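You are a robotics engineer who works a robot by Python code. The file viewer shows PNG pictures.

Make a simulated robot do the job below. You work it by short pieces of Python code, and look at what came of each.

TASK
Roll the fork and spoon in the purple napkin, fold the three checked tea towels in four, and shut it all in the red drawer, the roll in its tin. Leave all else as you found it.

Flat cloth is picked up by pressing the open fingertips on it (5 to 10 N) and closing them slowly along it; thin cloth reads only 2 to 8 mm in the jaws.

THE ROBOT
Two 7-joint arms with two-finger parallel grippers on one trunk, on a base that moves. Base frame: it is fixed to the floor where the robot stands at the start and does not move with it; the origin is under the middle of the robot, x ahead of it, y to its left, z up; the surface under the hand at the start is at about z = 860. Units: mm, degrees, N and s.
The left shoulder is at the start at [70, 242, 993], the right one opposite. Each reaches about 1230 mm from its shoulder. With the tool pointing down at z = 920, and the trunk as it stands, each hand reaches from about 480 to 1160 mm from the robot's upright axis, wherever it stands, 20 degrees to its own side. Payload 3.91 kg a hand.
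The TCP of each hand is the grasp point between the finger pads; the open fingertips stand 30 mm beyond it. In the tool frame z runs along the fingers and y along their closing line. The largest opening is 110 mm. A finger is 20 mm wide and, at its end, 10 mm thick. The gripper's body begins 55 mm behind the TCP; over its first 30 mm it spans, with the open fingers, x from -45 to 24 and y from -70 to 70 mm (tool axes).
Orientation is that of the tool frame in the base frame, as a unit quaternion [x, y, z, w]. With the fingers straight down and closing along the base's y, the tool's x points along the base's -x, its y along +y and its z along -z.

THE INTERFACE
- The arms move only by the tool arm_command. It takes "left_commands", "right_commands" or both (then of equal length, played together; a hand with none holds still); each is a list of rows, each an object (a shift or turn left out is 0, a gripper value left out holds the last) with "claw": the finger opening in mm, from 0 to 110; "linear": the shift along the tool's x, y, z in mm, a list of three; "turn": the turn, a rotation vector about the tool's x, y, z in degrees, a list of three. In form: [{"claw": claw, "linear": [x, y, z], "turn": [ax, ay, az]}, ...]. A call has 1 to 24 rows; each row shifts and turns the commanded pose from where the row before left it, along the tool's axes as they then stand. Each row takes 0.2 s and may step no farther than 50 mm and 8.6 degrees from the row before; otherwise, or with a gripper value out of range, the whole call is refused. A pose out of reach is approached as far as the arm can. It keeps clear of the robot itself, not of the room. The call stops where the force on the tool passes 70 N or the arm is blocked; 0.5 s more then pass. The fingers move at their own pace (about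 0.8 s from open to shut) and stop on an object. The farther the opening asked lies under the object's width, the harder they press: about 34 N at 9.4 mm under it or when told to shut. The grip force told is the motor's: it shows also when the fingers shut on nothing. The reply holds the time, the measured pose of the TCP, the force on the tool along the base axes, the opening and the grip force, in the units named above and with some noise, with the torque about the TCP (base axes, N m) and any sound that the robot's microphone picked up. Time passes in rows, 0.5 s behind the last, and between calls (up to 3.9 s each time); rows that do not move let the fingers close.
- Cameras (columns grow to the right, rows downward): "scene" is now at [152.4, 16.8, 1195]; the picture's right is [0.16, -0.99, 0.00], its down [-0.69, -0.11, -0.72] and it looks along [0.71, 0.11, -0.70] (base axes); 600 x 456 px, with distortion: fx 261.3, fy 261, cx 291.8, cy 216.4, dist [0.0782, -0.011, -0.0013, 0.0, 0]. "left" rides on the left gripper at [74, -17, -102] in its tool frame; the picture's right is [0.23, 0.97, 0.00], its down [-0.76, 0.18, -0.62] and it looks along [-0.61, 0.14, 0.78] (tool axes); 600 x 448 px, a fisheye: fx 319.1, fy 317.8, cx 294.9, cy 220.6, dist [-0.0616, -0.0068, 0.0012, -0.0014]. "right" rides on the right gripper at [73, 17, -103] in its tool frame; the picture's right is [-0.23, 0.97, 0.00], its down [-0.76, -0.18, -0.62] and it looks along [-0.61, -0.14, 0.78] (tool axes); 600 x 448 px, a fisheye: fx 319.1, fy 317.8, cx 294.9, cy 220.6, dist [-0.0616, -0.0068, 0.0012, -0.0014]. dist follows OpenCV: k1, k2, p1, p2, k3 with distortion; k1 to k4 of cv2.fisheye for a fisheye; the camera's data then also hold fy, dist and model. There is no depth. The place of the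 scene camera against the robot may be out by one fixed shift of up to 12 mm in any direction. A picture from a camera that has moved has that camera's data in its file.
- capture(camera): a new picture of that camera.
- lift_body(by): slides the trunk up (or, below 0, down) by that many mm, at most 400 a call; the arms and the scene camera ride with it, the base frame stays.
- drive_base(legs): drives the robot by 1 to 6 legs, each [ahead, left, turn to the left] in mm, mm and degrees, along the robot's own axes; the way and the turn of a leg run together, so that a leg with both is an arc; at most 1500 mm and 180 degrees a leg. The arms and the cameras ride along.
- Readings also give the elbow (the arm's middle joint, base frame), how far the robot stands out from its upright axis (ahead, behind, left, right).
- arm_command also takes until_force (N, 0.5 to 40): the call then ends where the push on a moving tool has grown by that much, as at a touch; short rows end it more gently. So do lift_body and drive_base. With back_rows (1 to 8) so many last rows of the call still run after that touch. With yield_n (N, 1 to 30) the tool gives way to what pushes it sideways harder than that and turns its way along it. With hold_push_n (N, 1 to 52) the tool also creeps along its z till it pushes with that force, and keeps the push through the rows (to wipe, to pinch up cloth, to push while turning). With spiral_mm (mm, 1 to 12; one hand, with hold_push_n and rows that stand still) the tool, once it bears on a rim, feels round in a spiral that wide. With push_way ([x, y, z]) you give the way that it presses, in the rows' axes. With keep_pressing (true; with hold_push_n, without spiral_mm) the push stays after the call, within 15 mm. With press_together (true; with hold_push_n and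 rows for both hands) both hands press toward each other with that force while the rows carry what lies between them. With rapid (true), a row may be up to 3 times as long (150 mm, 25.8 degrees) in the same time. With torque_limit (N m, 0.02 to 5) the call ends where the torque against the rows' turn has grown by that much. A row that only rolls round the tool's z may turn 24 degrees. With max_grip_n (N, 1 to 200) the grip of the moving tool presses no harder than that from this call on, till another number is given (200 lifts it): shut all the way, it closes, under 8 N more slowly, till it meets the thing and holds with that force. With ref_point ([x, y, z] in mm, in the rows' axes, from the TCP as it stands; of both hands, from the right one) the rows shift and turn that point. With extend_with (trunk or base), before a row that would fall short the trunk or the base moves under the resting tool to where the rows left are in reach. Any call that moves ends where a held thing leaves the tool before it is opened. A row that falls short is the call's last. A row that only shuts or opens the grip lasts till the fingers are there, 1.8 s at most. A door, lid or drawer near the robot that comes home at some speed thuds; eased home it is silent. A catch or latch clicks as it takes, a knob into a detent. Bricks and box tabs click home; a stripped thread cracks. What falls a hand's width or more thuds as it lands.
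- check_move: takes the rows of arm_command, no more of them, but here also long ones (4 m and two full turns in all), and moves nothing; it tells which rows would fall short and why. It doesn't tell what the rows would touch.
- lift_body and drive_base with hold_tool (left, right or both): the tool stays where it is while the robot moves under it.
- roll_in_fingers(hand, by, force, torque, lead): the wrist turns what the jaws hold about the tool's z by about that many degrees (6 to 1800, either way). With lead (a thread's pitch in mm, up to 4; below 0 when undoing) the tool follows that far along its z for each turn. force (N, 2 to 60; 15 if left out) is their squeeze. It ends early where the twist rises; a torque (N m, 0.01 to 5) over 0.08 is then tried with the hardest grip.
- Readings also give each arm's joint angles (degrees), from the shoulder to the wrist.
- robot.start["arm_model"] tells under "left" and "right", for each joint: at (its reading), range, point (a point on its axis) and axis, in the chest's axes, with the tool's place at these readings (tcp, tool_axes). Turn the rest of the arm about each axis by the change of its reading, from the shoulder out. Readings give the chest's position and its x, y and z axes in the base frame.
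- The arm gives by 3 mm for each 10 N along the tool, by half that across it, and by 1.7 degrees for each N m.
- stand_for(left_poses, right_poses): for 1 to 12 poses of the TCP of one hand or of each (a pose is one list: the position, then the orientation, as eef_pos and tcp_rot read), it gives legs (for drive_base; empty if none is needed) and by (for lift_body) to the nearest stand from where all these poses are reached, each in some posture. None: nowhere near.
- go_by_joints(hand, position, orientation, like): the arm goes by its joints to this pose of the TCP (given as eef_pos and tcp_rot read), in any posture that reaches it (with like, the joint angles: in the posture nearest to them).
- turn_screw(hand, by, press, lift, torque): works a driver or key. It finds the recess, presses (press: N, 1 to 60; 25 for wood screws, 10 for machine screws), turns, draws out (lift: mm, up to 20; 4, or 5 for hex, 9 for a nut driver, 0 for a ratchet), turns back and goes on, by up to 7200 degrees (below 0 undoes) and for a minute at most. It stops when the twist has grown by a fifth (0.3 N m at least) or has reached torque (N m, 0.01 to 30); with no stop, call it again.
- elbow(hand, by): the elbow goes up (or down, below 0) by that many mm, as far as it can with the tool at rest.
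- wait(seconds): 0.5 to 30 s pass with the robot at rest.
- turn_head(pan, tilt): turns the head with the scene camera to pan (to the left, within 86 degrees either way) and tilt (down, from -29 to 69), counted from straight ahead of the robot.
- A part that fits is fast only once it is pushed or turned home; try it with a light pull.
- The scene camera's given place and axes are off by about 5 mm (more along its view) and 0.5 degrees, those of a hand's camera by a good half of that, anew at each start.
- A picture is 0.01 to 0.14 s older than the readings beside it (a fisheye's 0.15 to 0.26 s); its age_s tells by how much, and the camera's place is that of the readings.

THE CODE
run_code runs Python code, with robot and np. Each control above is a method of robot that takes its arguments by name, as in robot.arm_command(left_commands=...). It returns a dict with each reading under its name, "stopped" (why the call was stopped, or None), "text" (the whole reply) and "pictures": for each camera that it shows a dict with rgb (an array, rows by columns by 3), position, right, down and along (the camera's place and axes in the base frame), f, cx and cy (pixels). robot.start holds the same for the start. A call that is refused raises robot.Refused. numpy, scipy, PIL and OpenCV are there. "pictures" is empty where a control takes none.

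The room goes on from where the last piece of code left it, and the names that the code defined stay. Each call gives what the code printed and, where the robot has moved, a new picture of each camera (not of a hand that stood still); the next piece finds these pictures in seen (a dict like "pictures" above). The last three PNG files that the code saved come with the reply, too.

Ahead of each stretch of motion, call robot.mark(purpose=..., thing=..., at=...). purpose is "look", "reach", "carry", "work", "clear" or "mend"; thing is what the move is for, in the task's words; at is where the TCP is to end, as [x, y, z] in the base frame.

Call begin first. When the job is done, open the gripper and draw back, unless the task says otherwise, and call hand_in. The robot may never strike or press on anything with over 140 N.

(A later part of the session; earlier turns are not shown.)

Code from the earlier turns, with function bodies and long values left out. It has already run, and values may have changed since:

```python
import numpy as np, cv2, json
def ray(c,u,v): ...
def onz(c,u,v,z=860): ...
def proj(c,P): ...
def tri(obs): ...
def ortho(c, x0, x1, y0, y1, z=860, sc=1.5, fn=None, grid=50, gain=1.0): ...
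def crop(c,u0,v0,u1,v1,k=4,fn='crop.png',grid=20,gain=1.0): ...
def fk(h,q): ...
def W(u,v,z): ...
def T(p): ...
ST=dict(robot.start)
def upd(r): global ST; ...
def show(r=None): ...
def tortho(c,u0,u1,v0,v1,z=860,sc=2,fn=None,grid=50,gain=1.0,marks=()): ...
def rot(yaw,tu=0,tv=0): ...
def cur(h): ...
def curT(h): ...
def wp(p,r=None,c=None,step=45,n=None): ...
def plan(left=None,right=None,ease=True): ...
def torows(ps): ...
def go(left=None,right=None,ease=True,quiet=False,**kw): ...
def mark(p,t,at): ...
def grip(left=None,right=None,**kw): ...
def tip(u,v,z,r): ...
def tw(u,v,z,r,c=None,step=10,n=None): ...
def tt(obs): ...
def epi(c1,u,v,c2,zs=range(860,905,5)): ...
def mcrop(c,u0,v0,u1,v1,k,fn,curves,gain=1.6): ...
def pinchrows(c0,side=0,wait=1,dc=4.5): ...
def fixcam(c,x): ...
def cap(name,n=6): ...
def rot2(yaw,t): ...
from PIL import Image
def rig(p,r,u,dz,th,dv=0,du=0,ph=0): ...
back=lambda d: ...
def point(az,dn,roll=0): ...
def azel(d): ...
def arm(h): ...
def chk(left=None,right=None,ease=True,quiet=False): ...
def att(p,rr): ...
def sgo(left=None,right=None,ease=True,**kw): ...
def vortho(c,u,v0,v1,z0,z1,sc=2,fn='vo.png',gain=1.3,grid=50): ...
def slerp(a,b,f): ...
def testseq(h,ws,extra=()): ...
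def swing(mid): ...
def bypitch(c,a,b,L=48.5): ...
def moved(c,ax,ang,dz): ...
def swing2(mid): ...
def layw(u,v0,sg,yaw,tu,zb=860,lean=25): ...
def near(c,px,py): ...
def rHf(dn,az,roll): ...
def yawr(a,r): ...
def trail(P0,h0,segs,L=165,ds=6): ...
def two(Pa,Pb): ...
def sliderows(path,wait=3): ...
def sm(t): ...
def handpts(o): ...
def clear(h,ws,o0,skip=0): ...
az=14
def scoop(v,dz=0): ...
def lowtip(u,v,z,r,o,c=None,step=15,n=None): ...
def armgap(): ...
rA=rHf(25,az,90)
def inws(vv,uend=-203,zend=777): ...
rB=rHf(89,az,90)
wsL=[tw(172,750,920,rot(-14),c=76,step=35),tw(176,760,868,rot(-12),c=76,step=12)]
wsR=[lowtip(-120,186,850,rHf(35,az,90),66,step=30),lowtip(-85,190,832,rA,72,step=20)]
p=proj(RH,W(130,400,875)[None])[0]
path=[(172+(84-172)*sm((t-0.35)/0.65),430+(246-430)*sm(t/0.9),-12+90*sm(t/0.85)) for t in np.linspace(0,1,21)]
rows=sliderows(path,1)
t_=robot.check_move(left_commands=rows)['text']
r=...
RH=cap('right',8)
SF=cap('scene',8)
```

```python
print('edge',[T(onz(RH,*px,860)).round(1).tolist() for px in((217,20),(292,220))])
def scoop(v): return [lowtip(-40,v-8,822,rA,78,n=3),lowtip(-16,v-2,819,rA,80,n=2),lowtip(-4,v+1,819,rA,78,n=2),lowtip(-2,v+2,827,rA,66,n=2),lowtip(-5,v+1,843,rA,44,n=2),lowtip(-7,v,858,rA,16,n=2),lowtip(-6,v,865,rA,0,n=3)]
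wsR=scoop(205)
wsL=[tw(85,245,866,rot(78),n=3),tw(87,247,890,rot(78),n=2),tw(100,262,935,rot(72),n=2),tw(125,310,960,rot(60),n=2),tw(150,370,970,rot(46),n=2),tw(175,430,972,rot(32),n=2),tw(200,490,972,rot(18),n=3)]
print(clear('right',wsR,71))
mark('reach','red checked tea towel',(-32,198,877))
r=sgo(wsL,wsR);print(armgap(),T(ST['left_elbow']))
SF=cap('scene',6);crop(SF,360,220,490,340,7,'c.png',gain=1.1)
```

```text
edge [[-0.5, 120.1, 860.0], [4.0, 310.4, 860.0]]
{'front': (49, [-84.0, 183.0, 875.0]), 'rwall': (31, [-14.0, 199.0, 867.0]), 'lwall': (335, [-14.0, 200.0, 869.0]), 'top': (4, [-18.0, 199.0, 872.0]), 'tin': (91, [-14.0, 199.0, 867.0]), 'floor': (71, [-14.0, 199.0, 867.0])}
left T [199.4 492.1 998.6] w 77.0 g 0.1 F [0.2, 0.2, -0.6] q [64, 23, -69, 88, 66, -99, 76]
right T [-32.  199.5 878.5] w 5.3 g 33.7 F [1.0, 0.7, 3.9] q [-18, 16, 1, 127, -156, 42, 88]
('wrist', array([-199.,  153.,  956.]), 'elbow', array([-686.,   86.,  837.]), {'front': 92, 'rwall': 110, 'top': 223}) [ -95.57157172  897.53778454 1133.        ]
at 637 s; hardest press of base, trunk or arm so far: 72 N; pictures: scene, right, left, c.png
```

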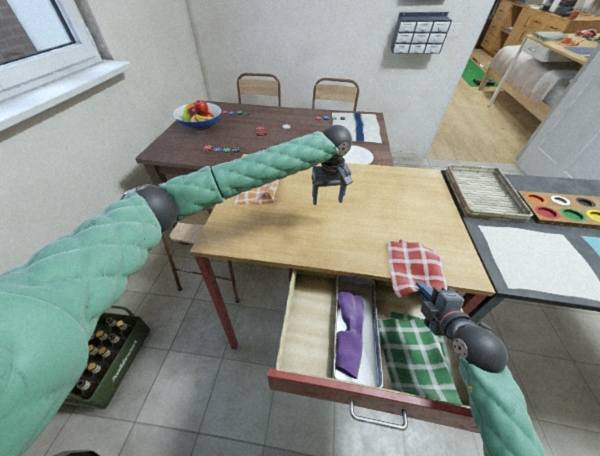

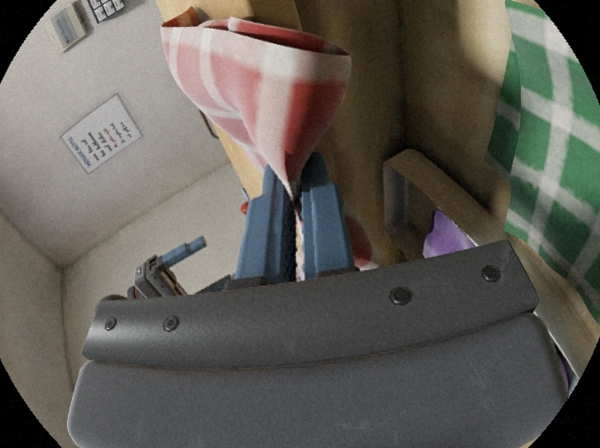

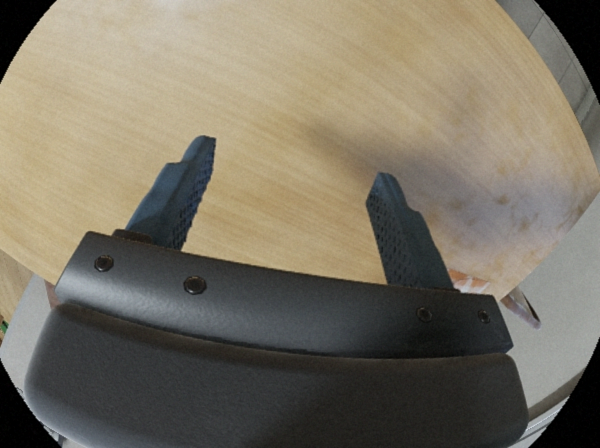

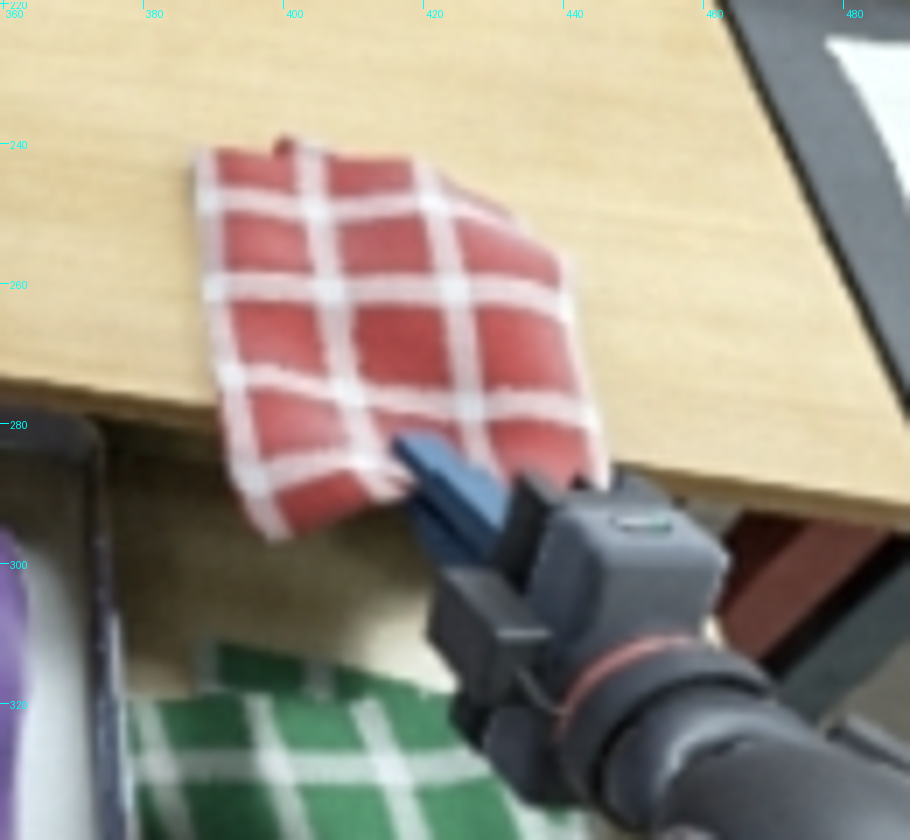

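```python
def inws(vv,uend,zend):
    return [tw(-25,vv,871,rHf(28,az,90),step=14),tw(-62,vv,874,rHf(38,az,90),step=24),tw(-62+(uend+62)*0.43,vv-2,874+(zend-874)*0.27,rHf(55,az,90),step=26),tw(-62+(uend+62)*0.76,vv-3,874+(zend-874)*0.64,rHf(73,az,90),step=26),tw(uend,vv-3,zend,rHf(89,az,90),step=20)]
ws=inws(205,-168,792);print(clear('right',ws,5))
mark('carry','red checked tea towel',(-169,195,821))
r=sgo(right=ws);print(armgap())
SF=cap('scene',6);crop(SF,350,240,520,420,5,'c.png',gain=1.1)
```

```text
{'front': (41, [-169.0, 195.0, 821.0]), 'rwall': (47, [-41.0, 199.0, 882.0]), 'lwall': (337, [-41.0, 199.0, 882.0]), 'top': (17, [-41.0, 199.0, 882.0]), 'tin': (93, [-169.0, 195.0, 821.0]), 'floor': (51, [-169.0, 195.0, 821.0])}
left T [199.9 491.8 999.2] w 77.0 g 0.1 F [0.2, 0.4, -0.6] q [65, 23, -69, 88, 66, -98, 77]
right T [-169.6  195.1  819.5] w 4.8 g 34.2 F [-0.3, 0.5, 0.1] q [-12, 29, -6, 129, -139, 102, 117]
('wrist', array([-173.,  150., 1004.]), 'elbow', array([-629.,  -26.,  873.]), {'front': 125, 'rwall': 135, 'top': 227})
at 641 s; hardest press of base, trunk or arm so far: 72 N; pictures: scene, right, c.png
```

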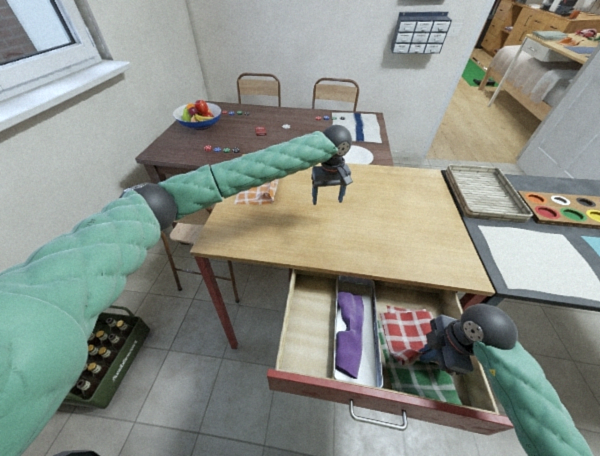

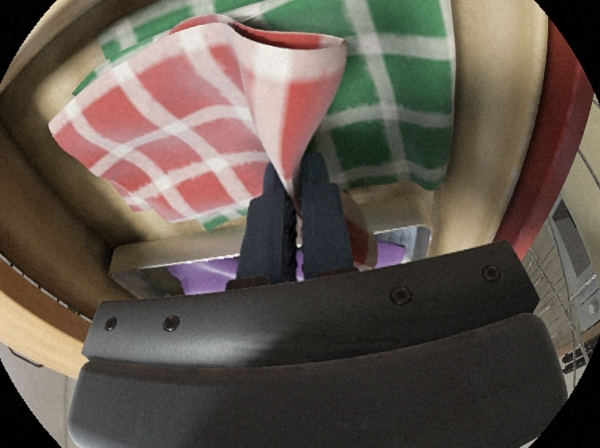

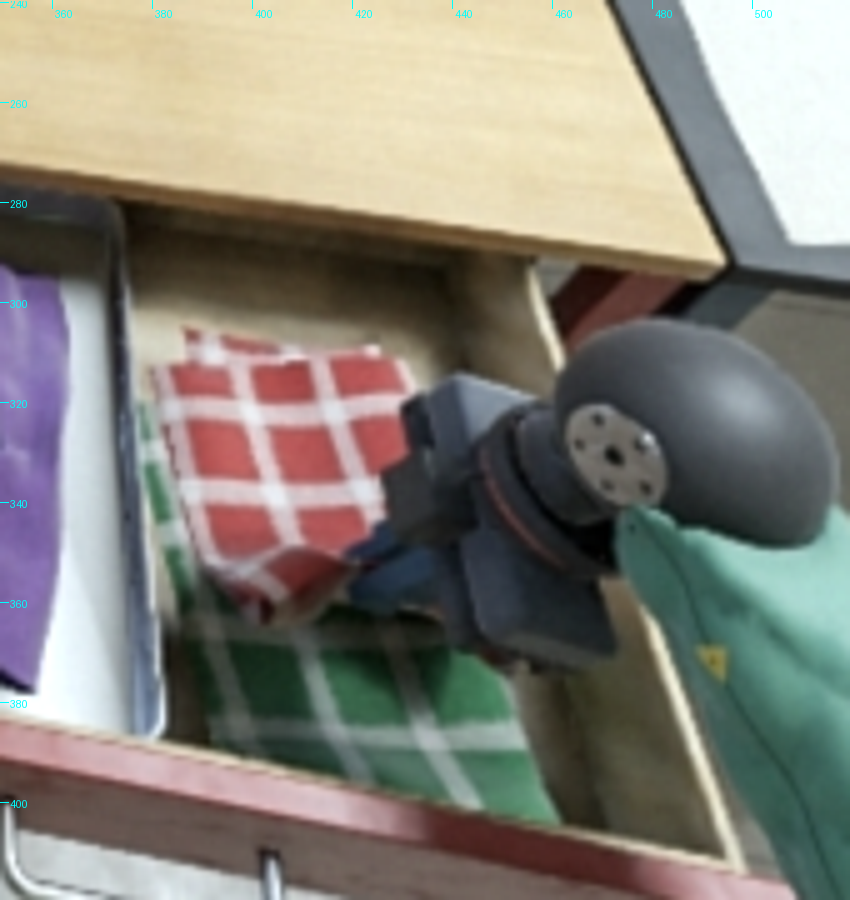

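```python
ws=[tw(-183,202,779,rB,n=3),tw(-199,202,776,rB,c=26,n=3),tw(-206,202,805,rB,c=26,n=2),tw(-150,190,885,rHf(50,az,90),c=56,step=30)]
print(clear('right',ws,4))
mark('clear','red checked tea towel',(-169,183,907))
r=sgo(right=ws);print(armgap())
SF=cap('scene',6);crop(SF,350,240,520,420,5,'c.png',gain=1.1)
RH=cap('right',4);tortho(SF,-300,60,60,340,z=758,sc=2.5,fn='o.png')
```

```text
{'front': (14, [-200.0, 195.0, 805.0]), 'rwall': (35, [-200.0, 195.0, 805.0]), 'lwall': (342, [-200.0, 195.0, 805.0]), 'top': (107, [-174.0, 195.0, 816.0]), 'tin': (91, [-184.0, 195.0, 808.0]), 'floor': (35, [-200.0, 195.0, 805.0])}
left T [199.8 491.7 999.2] w 77.0 g 0.0 F [0.1, 0.3, -0.7] q [65, 23, -69, 88, 66, -98, 77]
right T [-168.5  181.8  906.7] w 56.8 g 0.1 F [-0.3, 0.3, 0.3] q [-27, 35, 0, 142, -153, 66, 114]
('wrist', array([-286.,  135., 1049.]), 'elbow', array([-729.,  -78.,  932.]), {'front': 201, 'rwall': 211, 'top': 344})
at 645 s; hardest press of base, trunk or arm so far: 72 N; pictures: scene, right, c.png, o.png
```

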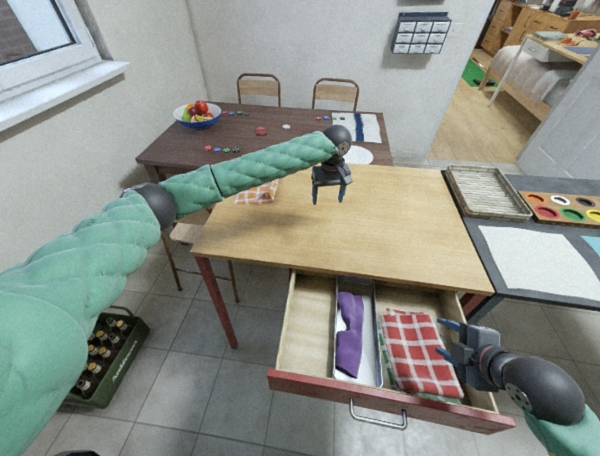

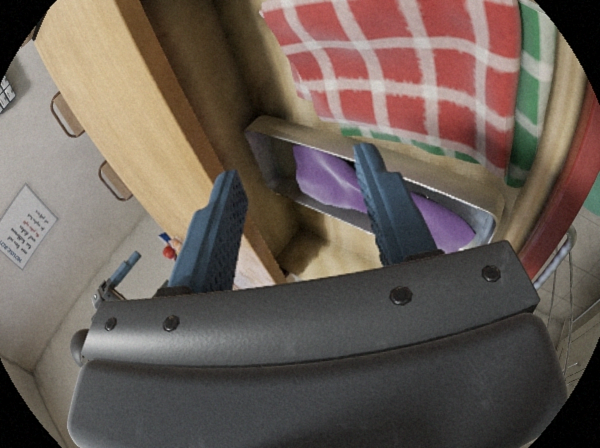

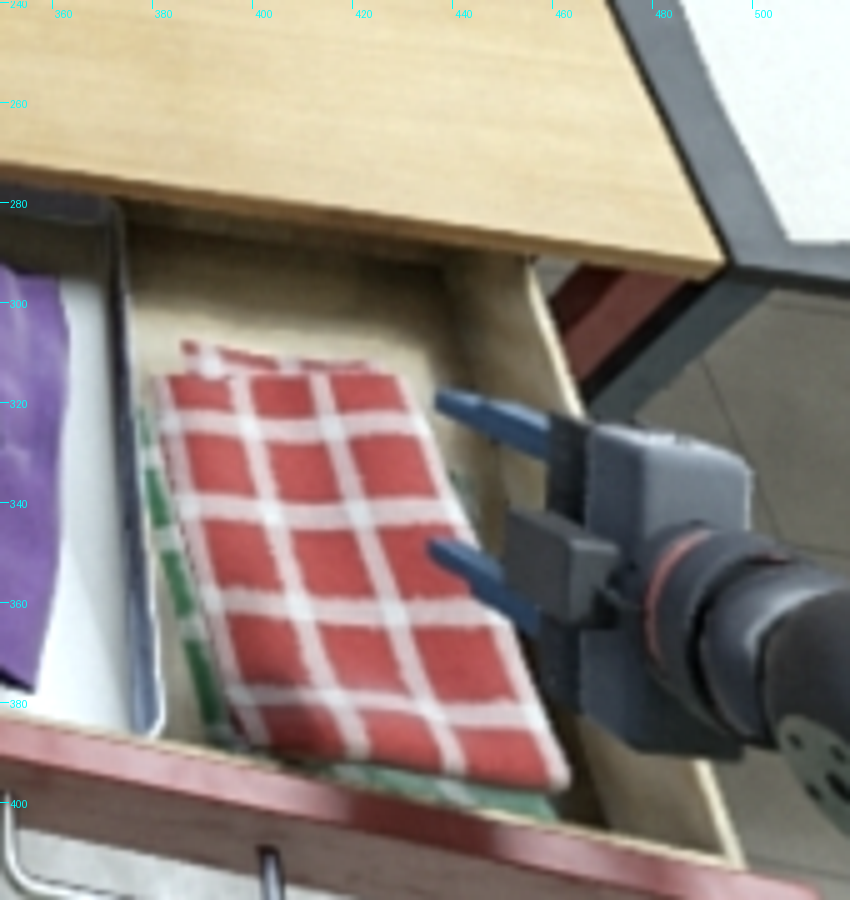

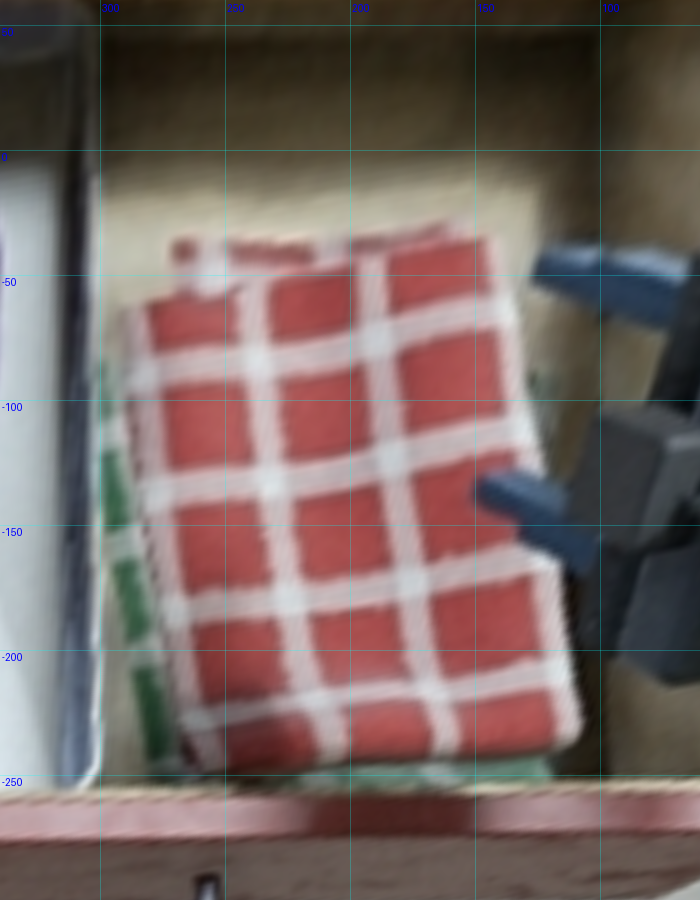

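```python
print('red top',tt([(SF,401.5,341.5),(RH,377,77)]),tt([(SF,420.5,342),(RH,364,28)]))
mark('reach','orange checked tea towel',(330,735,985))
wsL=[tw(330,735,955,rot(50),c=76,step=35)]
wsR=[lowtip(-85,190,838,rA,72,step=20)]
print(clear('right',wsR,57))
r=sgo(wsL,wsR);print(armgap(),T(ST['left_elbow']))
LH=cap('left',8);SF=cap('scene',8)
tortho(LH,210,520,640,920,z=866,sc=3,fn='b.png',gain=1.2)
Image.fromarray(np.clip(LH['rgb']*1.2,0,255).astype(np.uint8)).resize((1200,896),Image.BICUBIC).save('h.png')
```

```text
red top (array([-116.4,  225.9,  723.5]), array([0.7, 0.7])) (array([-111.1,  173.9,  728.8]), array([0.7, 0.7]))
{'front': (46, [-96.0, 183.0, 883.0]), 'rwall': (47, [-96.0, 183.0, 883.0]), 'lwall': (352, [-96.0, 183.0, 883.0]), 'top': (69, [-96.0, 183.0, 883.0]), 'tin': (114, [-96.0, 183.0, 883.0]), 'floor': (90, [-96.0, 183.0, 883.0])}
left T [330.5 735.2 983.6] w 77.0 g 0.1 F [0.3, 0.1, -0.7] q [66, 31, -63, 69, 66, -94, 82]
right T [-95.9 183.3 884.3] w 73.0 g 0.1 F [0.3, 0.5, 0.5] q [-26, 22, 2, 132, -157, 38, 94]
('wrist', array([-263.,  138.,  962.]), 'elbow', array([-751.,   31.,  878.]), {'front': 117, 'rwall': 131, 'top': 284}) [-118.46999151  970.69967606 1160.        ]
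at 648 s; hardest press of base, trunk or arm so far: 72 N; pictures: scene, right, left, b.png, h.png
```

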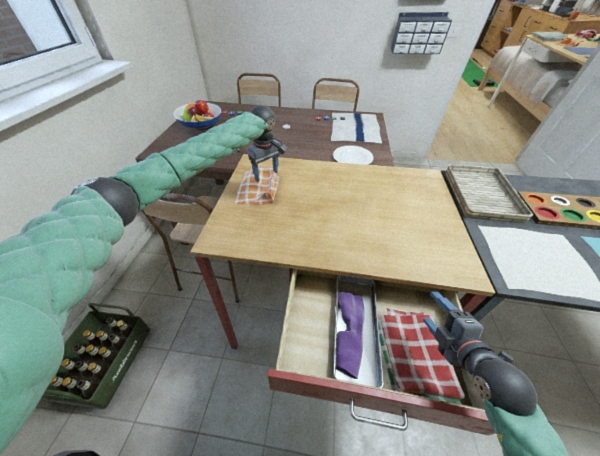

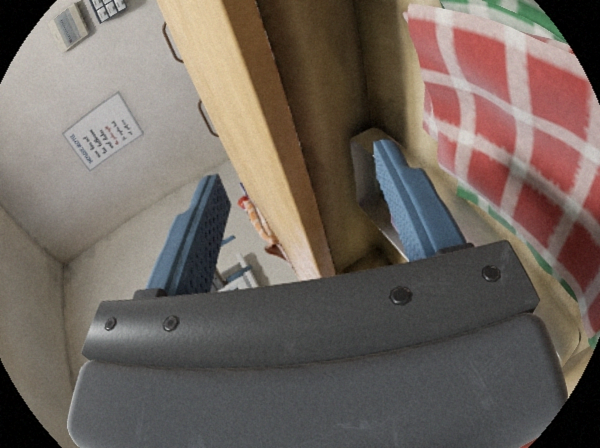

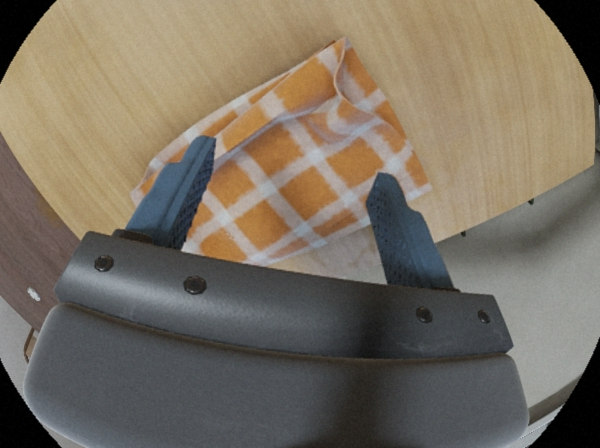

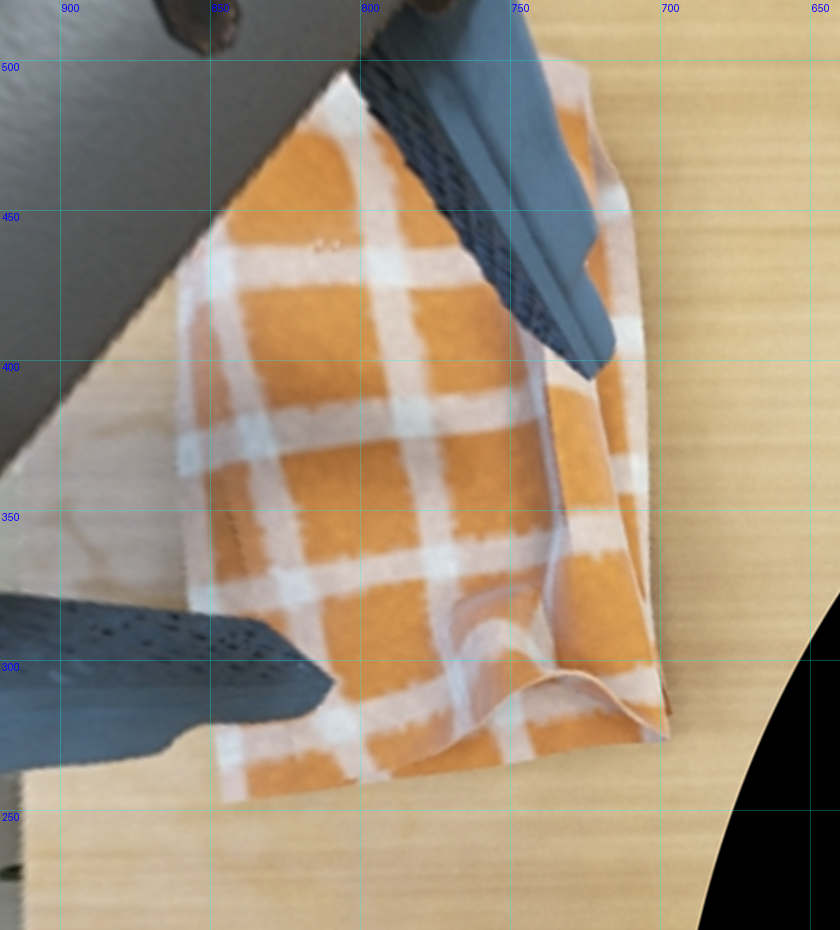

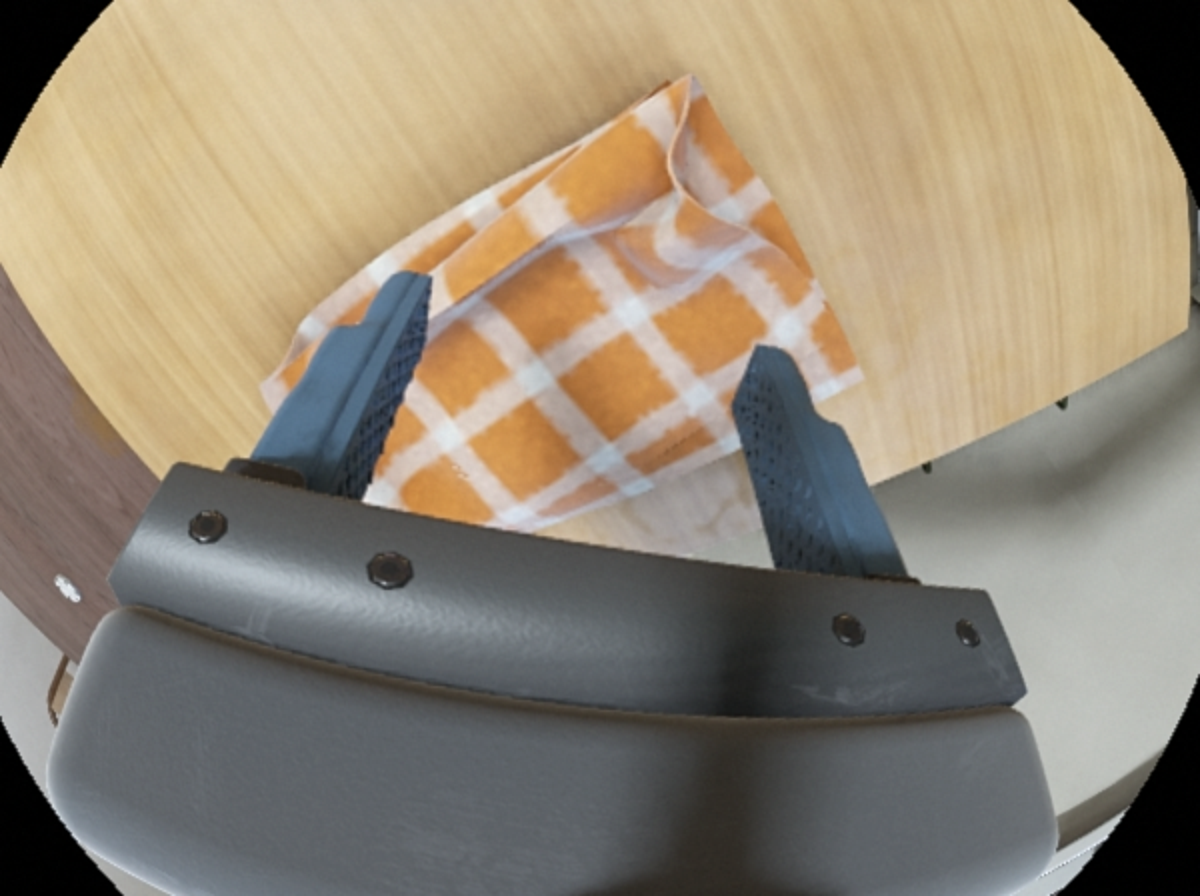

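```python
ts=np.linspace(0,1,39)
path=[(350+(82-350)*(0.45*sm(t)+0.55*sm((t-0.55)/0.45)),797+(187-797)*sm(t/0.9),85-185*sm(t/0.88)) for t in ts]
print(np.abs(np.diff(path,axis=0)).max(0))
print(testseq('left',[tw(350,797,868,rot(85))]+[tw(u,v,864,rot(y),step=45) for u,v,y in path[1::2]]))
mark('reach','orange checked tea towel',(350,797,898))
r=sgo([tw(348,792,905,rot(83),c=76,step=25),tw(350,797,868,rot(85),c=76,step=12)])
if not r['stopped']:
    mark('carry','orange checked tea towel',(82,187,894))
    r=upd(robot.arm_command(left_commands=sliderows(path[:20],3),hold_push_n=5));show(r);print(T(ST['left_elbow']))
    if not r['stopped']:
        r=upd(robot.arm_command(left_commands=sliderows(path[19:],0),hold_push_n=5));show(r);print(T(ST['left_elbow']))
RH=cap('right',8);SF=cap('scene',8);LH=cap('left',6)
crop(SF,360,220,480,330,8,'c.png',gain=1.1)
crop(RH,180,0,440,260,4,'a.png',gain=1.3)
```

```text
[14.05916039 22.28418961  6.91341562]
every row is in reach
left T [350.2 796.2 898.3] w 77.0 g 0.1 F [0.3, 0.4, -0.6] q [61, 30, -60, 59, 62, -88, 108]
right T [-95.9 183.2 884.1] w 73.0 g 0.1 F [0.4, 0.0, 0.4] q [-26, 22, 2, 133, -157, 38, 94]
left T [290.6 449.7 893.6] w 76.2 g 0.1 F [-0.3, 2.3, 5.2] q [64, 12, -73, 64, 62, -88, 25]
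right T [-95.9 182.2 883.8] w 73.0 g 0.0 F [-0.3, 0.1, 0.4] q [-26, 22, 2, 133, -157, 38, 94]
[ -75.23283611  800.32494674 1119.        ]
left T [ 84.1 185.1 893.9] w 76.2 g 0.4 F [1.8, 0.1, 4.2] q [63, -2, -83, 76, 62, -90, -24]
right T [-96.  182.  883.8] w 73.0 g 0.0 F [0.1, 0.1, 0.2] q [-26, 22, 1, 133, -157, 38, 94]
[ -78.34329256  664.44512829 1104.        ]
at 660 s; hardest press of base, trunk or arm so far: 72 N; pictures: scene, left, c.png, a.png
```

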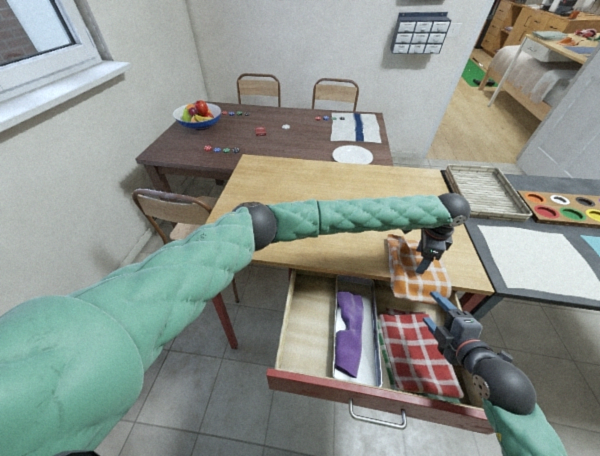

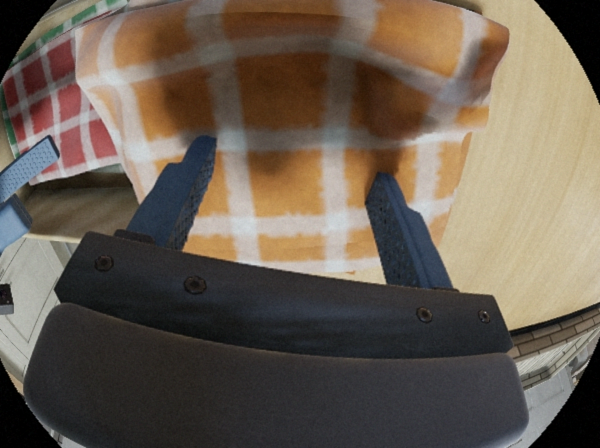

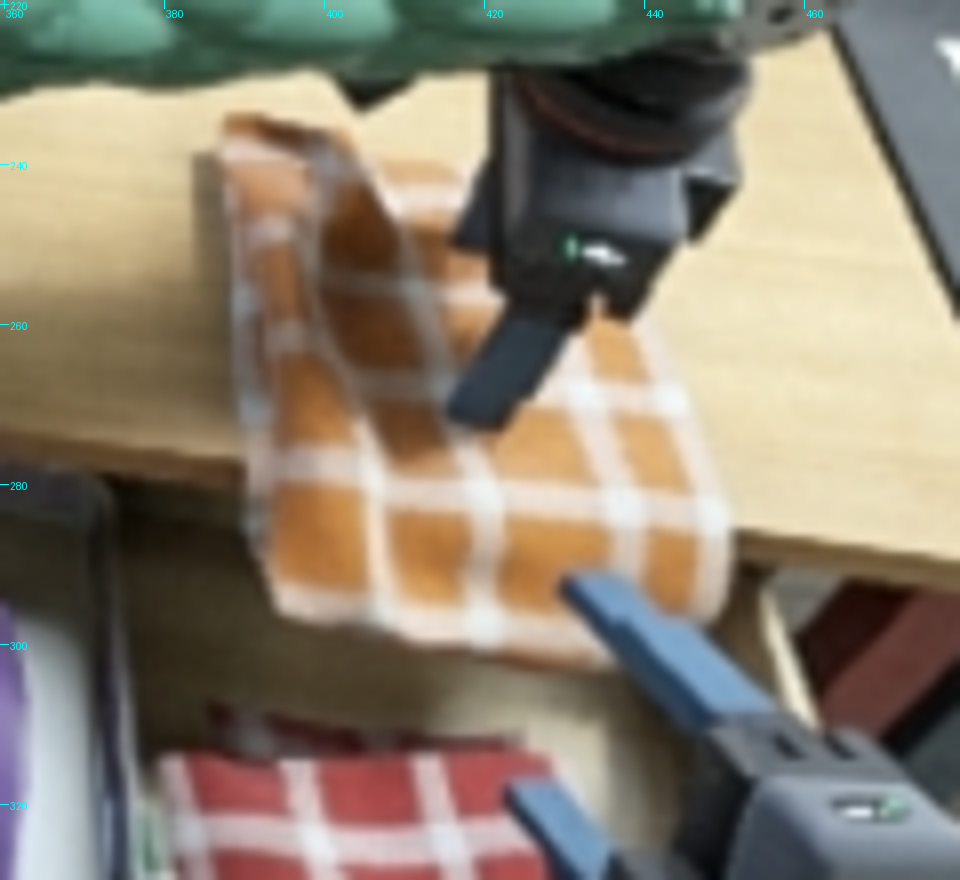

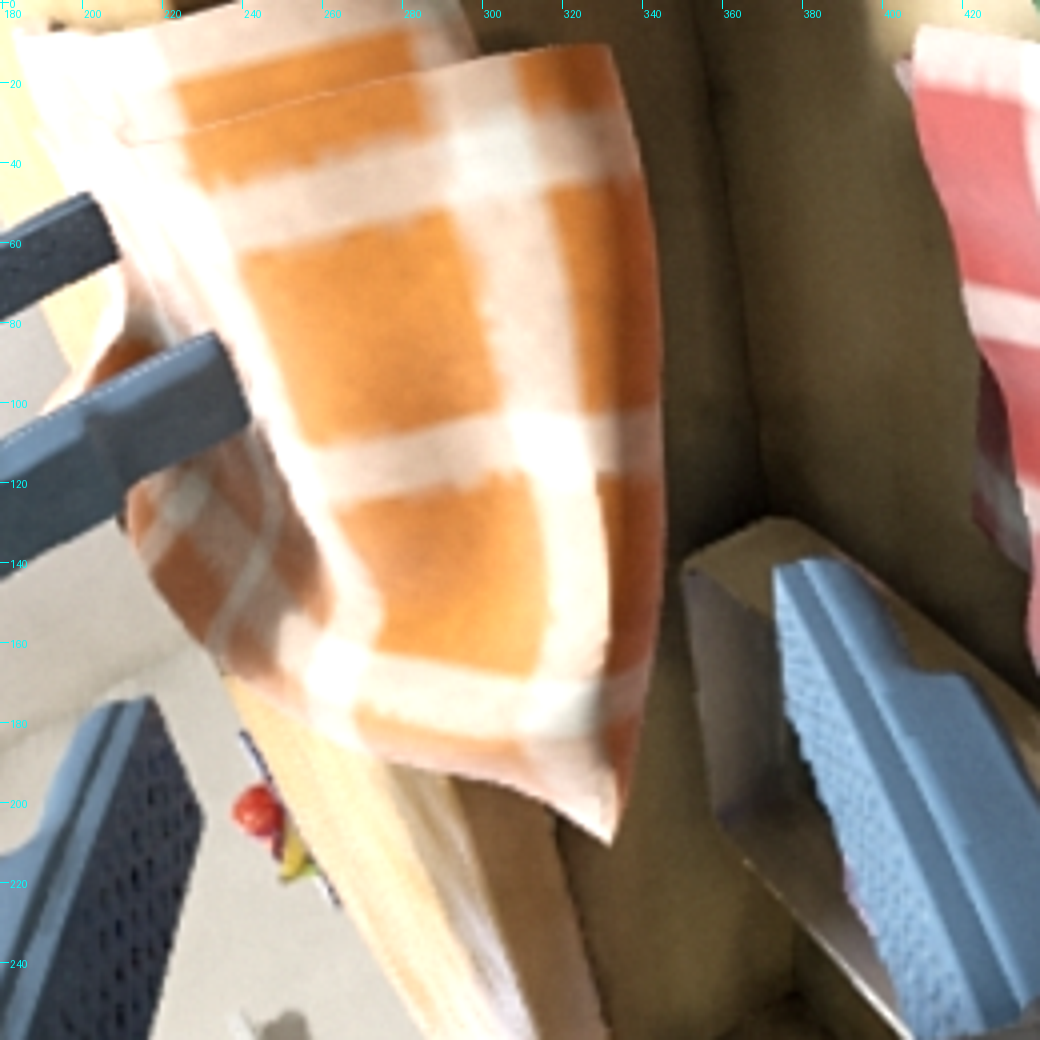

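```python
for a,b in [((343,110),(420.5,301)),((318,111),(420.5,298)),((332,209),(394.5,295.5)),((322,176),(407,296))]:
    print(tt([(RH,*a),(SF,*b)]))
o=T(RH['position'])
for px in [(344,80),(344,130)]:
    d=T(onz(RH,*px,800))-o;print(px,[(o+d*(u-o[0])/d[0]).round().tolist() for u in(-35,-20)])
Image.fromarray(np.clip(RH['rgb']*1.2,0,255).astype(np.uint8)).resize((1200,896),Image.BICUBIC).save('h.png')
crop(SF,370,300,480,410,8,'c.png',gain=1.1)
```

```text
(array([-37.4, 190.4, 824.4]), array([2.7, 2.7]))
(array([-30.8, 191. , 834.8]), array([0.3, 0.3]))
(array([-42.5, 266.6, 844.9]), array([0.4, 0.4]))
(array([-39.4, 232.8, 846.3]), array([0.5, 0.5]))
(344, 80) [[-35.0, 175.0, 816.0], [-20.0, 184.0, 807.0]]
(344, 130) [[-35.0, 210.0, 822.0], [-20.0, 223.0, 813.0]]
at 660 s; hardest press of base, trunk or arm so far: 72 N; pictures: h.png, c.png
```

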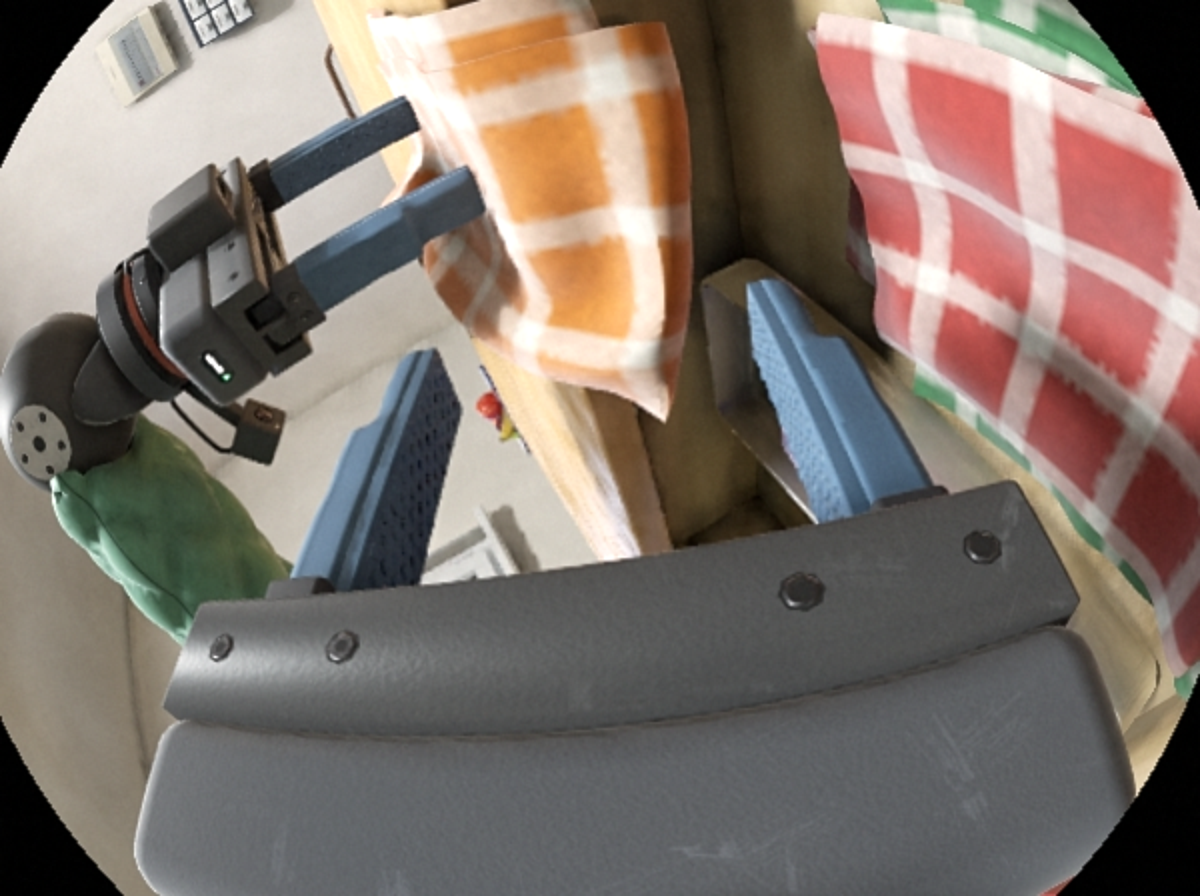

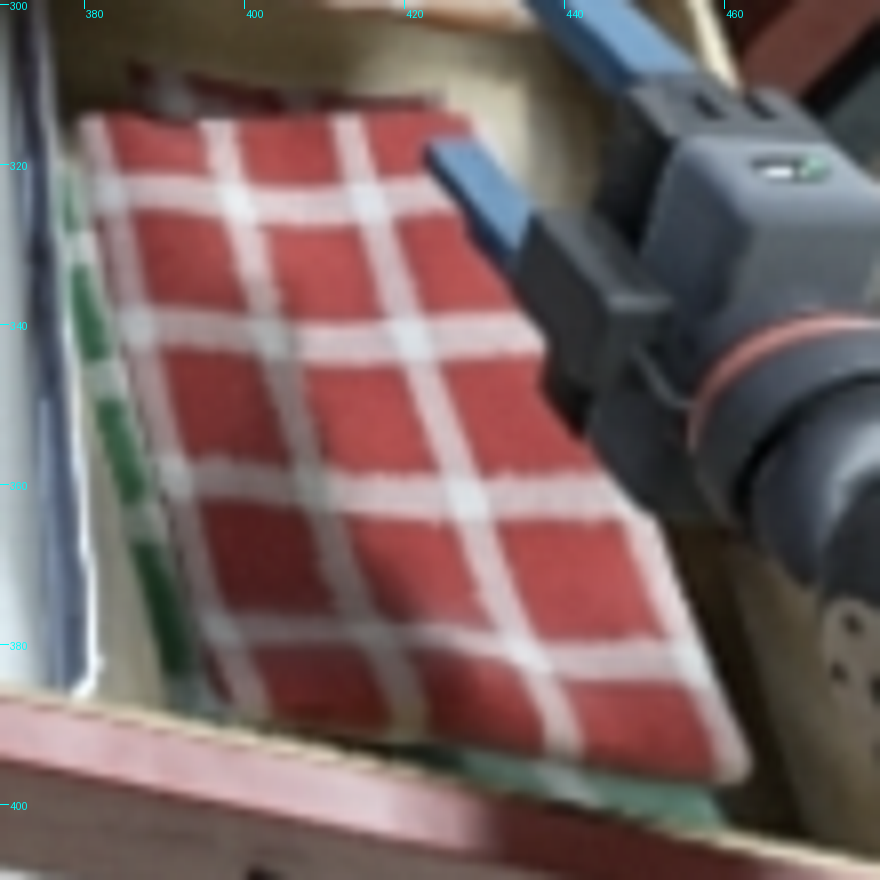

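```python
for a,b in [((465,91),(416,325)),((524,120),(421,342)),((467,142),(399,324.5)),((519,169),(403,342)),((586,153),(427.5,361.5))]:
    print(tt([(RH,*a),(SF,*b)]))
def scoop(v): return [lowtip(-55,v-10,812,rA,84,n=3),lowtip(-22,v-3,808,rA,86,n=2),lowtip(-9,v+1,809,rA,84,n=2),lowtip(-5,v+2,824,rA,68,n=2),lowtip(-8,v+1,843,rA,44,n=2),lowtip(-11,v,859,rA,16,n=2),lowtip(-10,v,867,rA,0,n=3)]
wsR=scoop(200)
wsL=[tw(84,185,866,rot(-100),n=3),tw(86,187,892,rot(-100),n=2),tw(96,205,940,rot(-98),n=2),tw(110,255,965,rot(-95),n=2),tw(120,320,975,rot(-92),n=2),tw(128,390,980,rot(-90),n=2),tw(132,460,980,rot(-90),n=3)]
print(clear('right',wsR,73))
```

```text
(array([-74.6, 186. , 752. ]), array([1.1, 1.1]))
(array([-120.8,  180.3,  751. ]), array([0.1, 0.1]))
(array([-77.2, 231.9, 743.1]), array([0.3, 0.3]))
(array([-123.4,  225.5,  737. ]), array([0.9, 0.9]))
(array([-165.8,  171.8,  746.3]), array([2.1, 2.1]))
{'front': (50, [-85.0, 182.0, 877.0]), 'rwall': (23, [-30.0, 190.0, 859.0]), 'lwall': (340, [-17.0, 195.0, 867.0]), 'top': (7, [-21.0, 194.0, 871.0]), 'tin': (91, [-18.0, 194.0, 859.0]), 'floor': (60, [-30.0, 190.0, 859.0])}
at 660 s; hardest press of base, trunk or arm so far: 72 N; pictures: none, as the robot has not moved
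```

```python
mark('reach','orange checked tea towel',(-36,193,879))
r=sgo(wsL,wsR);print(armgap(),T(ST['left_elbow']))
SF=cap('scene',6);crop(SF,360,220,490,340,7,'c.png',gain=1.1)
```

```text
left T [ 131.6  462.1 1007.1] w 76.0 g 0.2 F [0.2, 0.2, -0.7] q [66, 24, -74, 97, 69, -98, -22]
right T [-35.4 194.1 880. ] w 8.0 g 21.0 F [-0.1, 0.1, 0.0] q [-18, 15, 2, 128, -154, 44, 86]
('wrist', array([-202.,  149.,  959.]), 'elbow', array([-690.,   95.,  834.]), {'front': 94, 'rwall': 112, 'top': 227}) [ -93.57658931  910.42266115 1149.        ]
at 670 s; hardest press of base, trunk or arm so far: 72 N; pictures: scene, right, left, c.png
```

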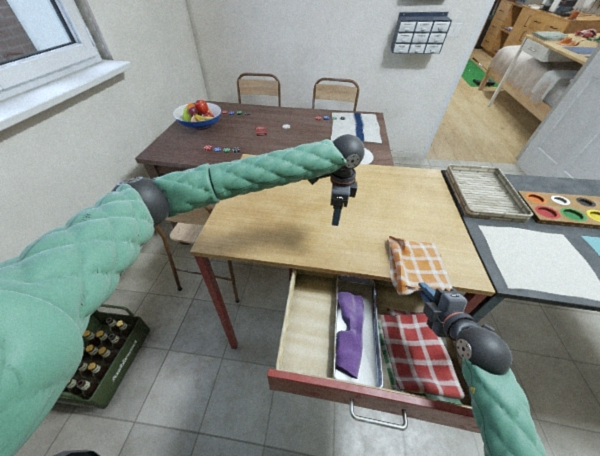

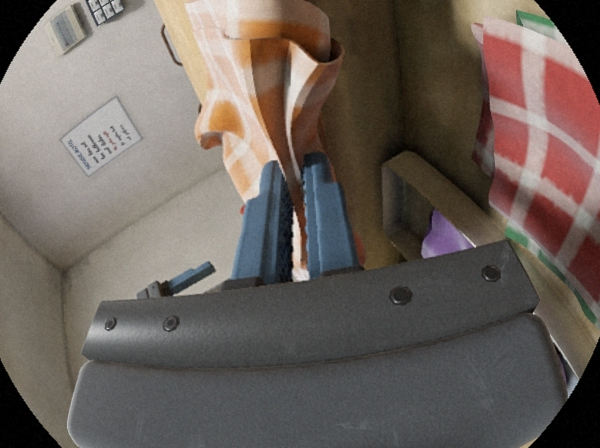

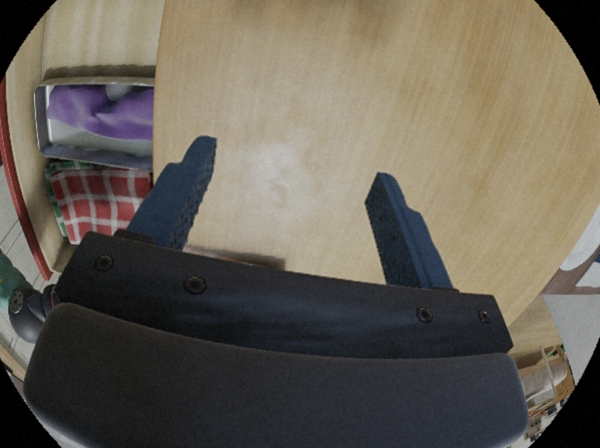

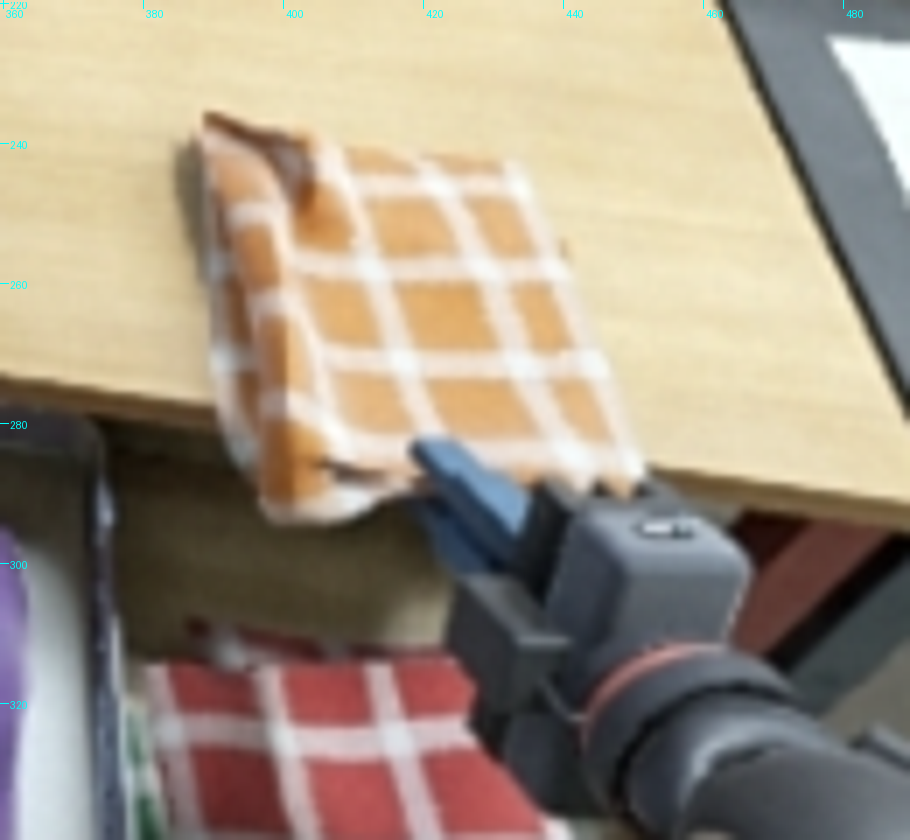

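```python
RH=cap('right',8);crop(RH,170,0,380,290,4,'a.png',gain=1.2)
```

```text
at 670 s; hardest press of base, trunk or arm so far: 72 N; pictures: a.png
```

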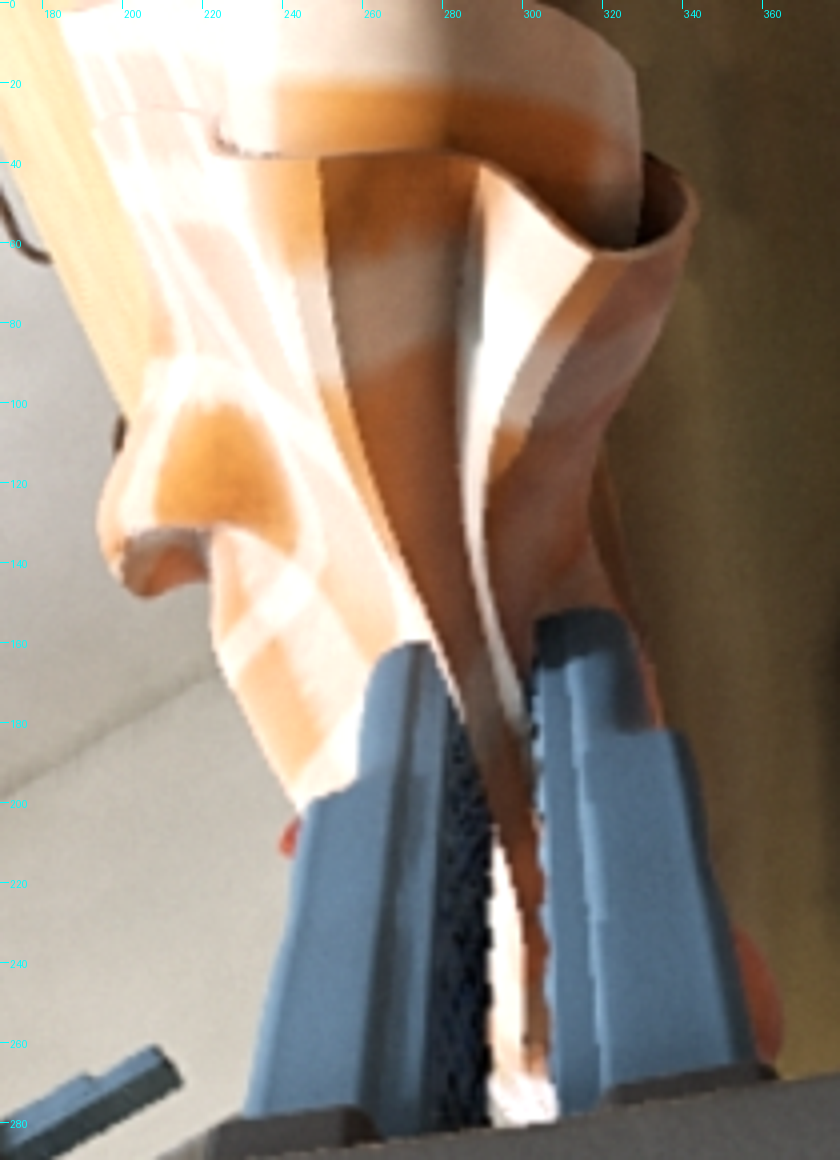

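```python
ws=inws(203,-165,797);print(clear('right',ws,8))
mark('carry','orange checked tea towel',(-166,193,826))
r=sgo(right=ws);print(armgap())
SF=cap('scene',6);crop(SF,350,240,520,420,5,'c.png',gain=1.1)
```

```text
{'front': (47, [-166.0, 193.0, 826.0]), 'rwall': (48, [-43.0, 195.0, 882.0]), 'lwall': (340, [-51.0, 196.0, 885.0]), 'top': (19, [-43.0, 195.0, 882.0]), 'tin': (96, [-166.0, 193.0, 826.0]), 'floor': (56, [-166.0, 193.0, 826.0])}
left T [ 131.5  461.9 1007.1] w 76.0 g 0.1 F [0.1, 0.6, -0.9] q [66, 24, -74, 97, 69, -98, -22]
right T [-165.9  193.1  826. ] w 7.4 g 19.7 F [0.1, 0.0, -0.1] q [-12, 30, -6, 130, -138, 102, 118]
('wrist', array([-170.,  147., 1010.]), 'elbow', array([-622.,  -35.,  876.]), {'front': 129, 'rwall': 139, 'top': 228})
at 673 s; hardest press of base, trunk or arm so far: 72 N; pictures: scene, right, c.png
```

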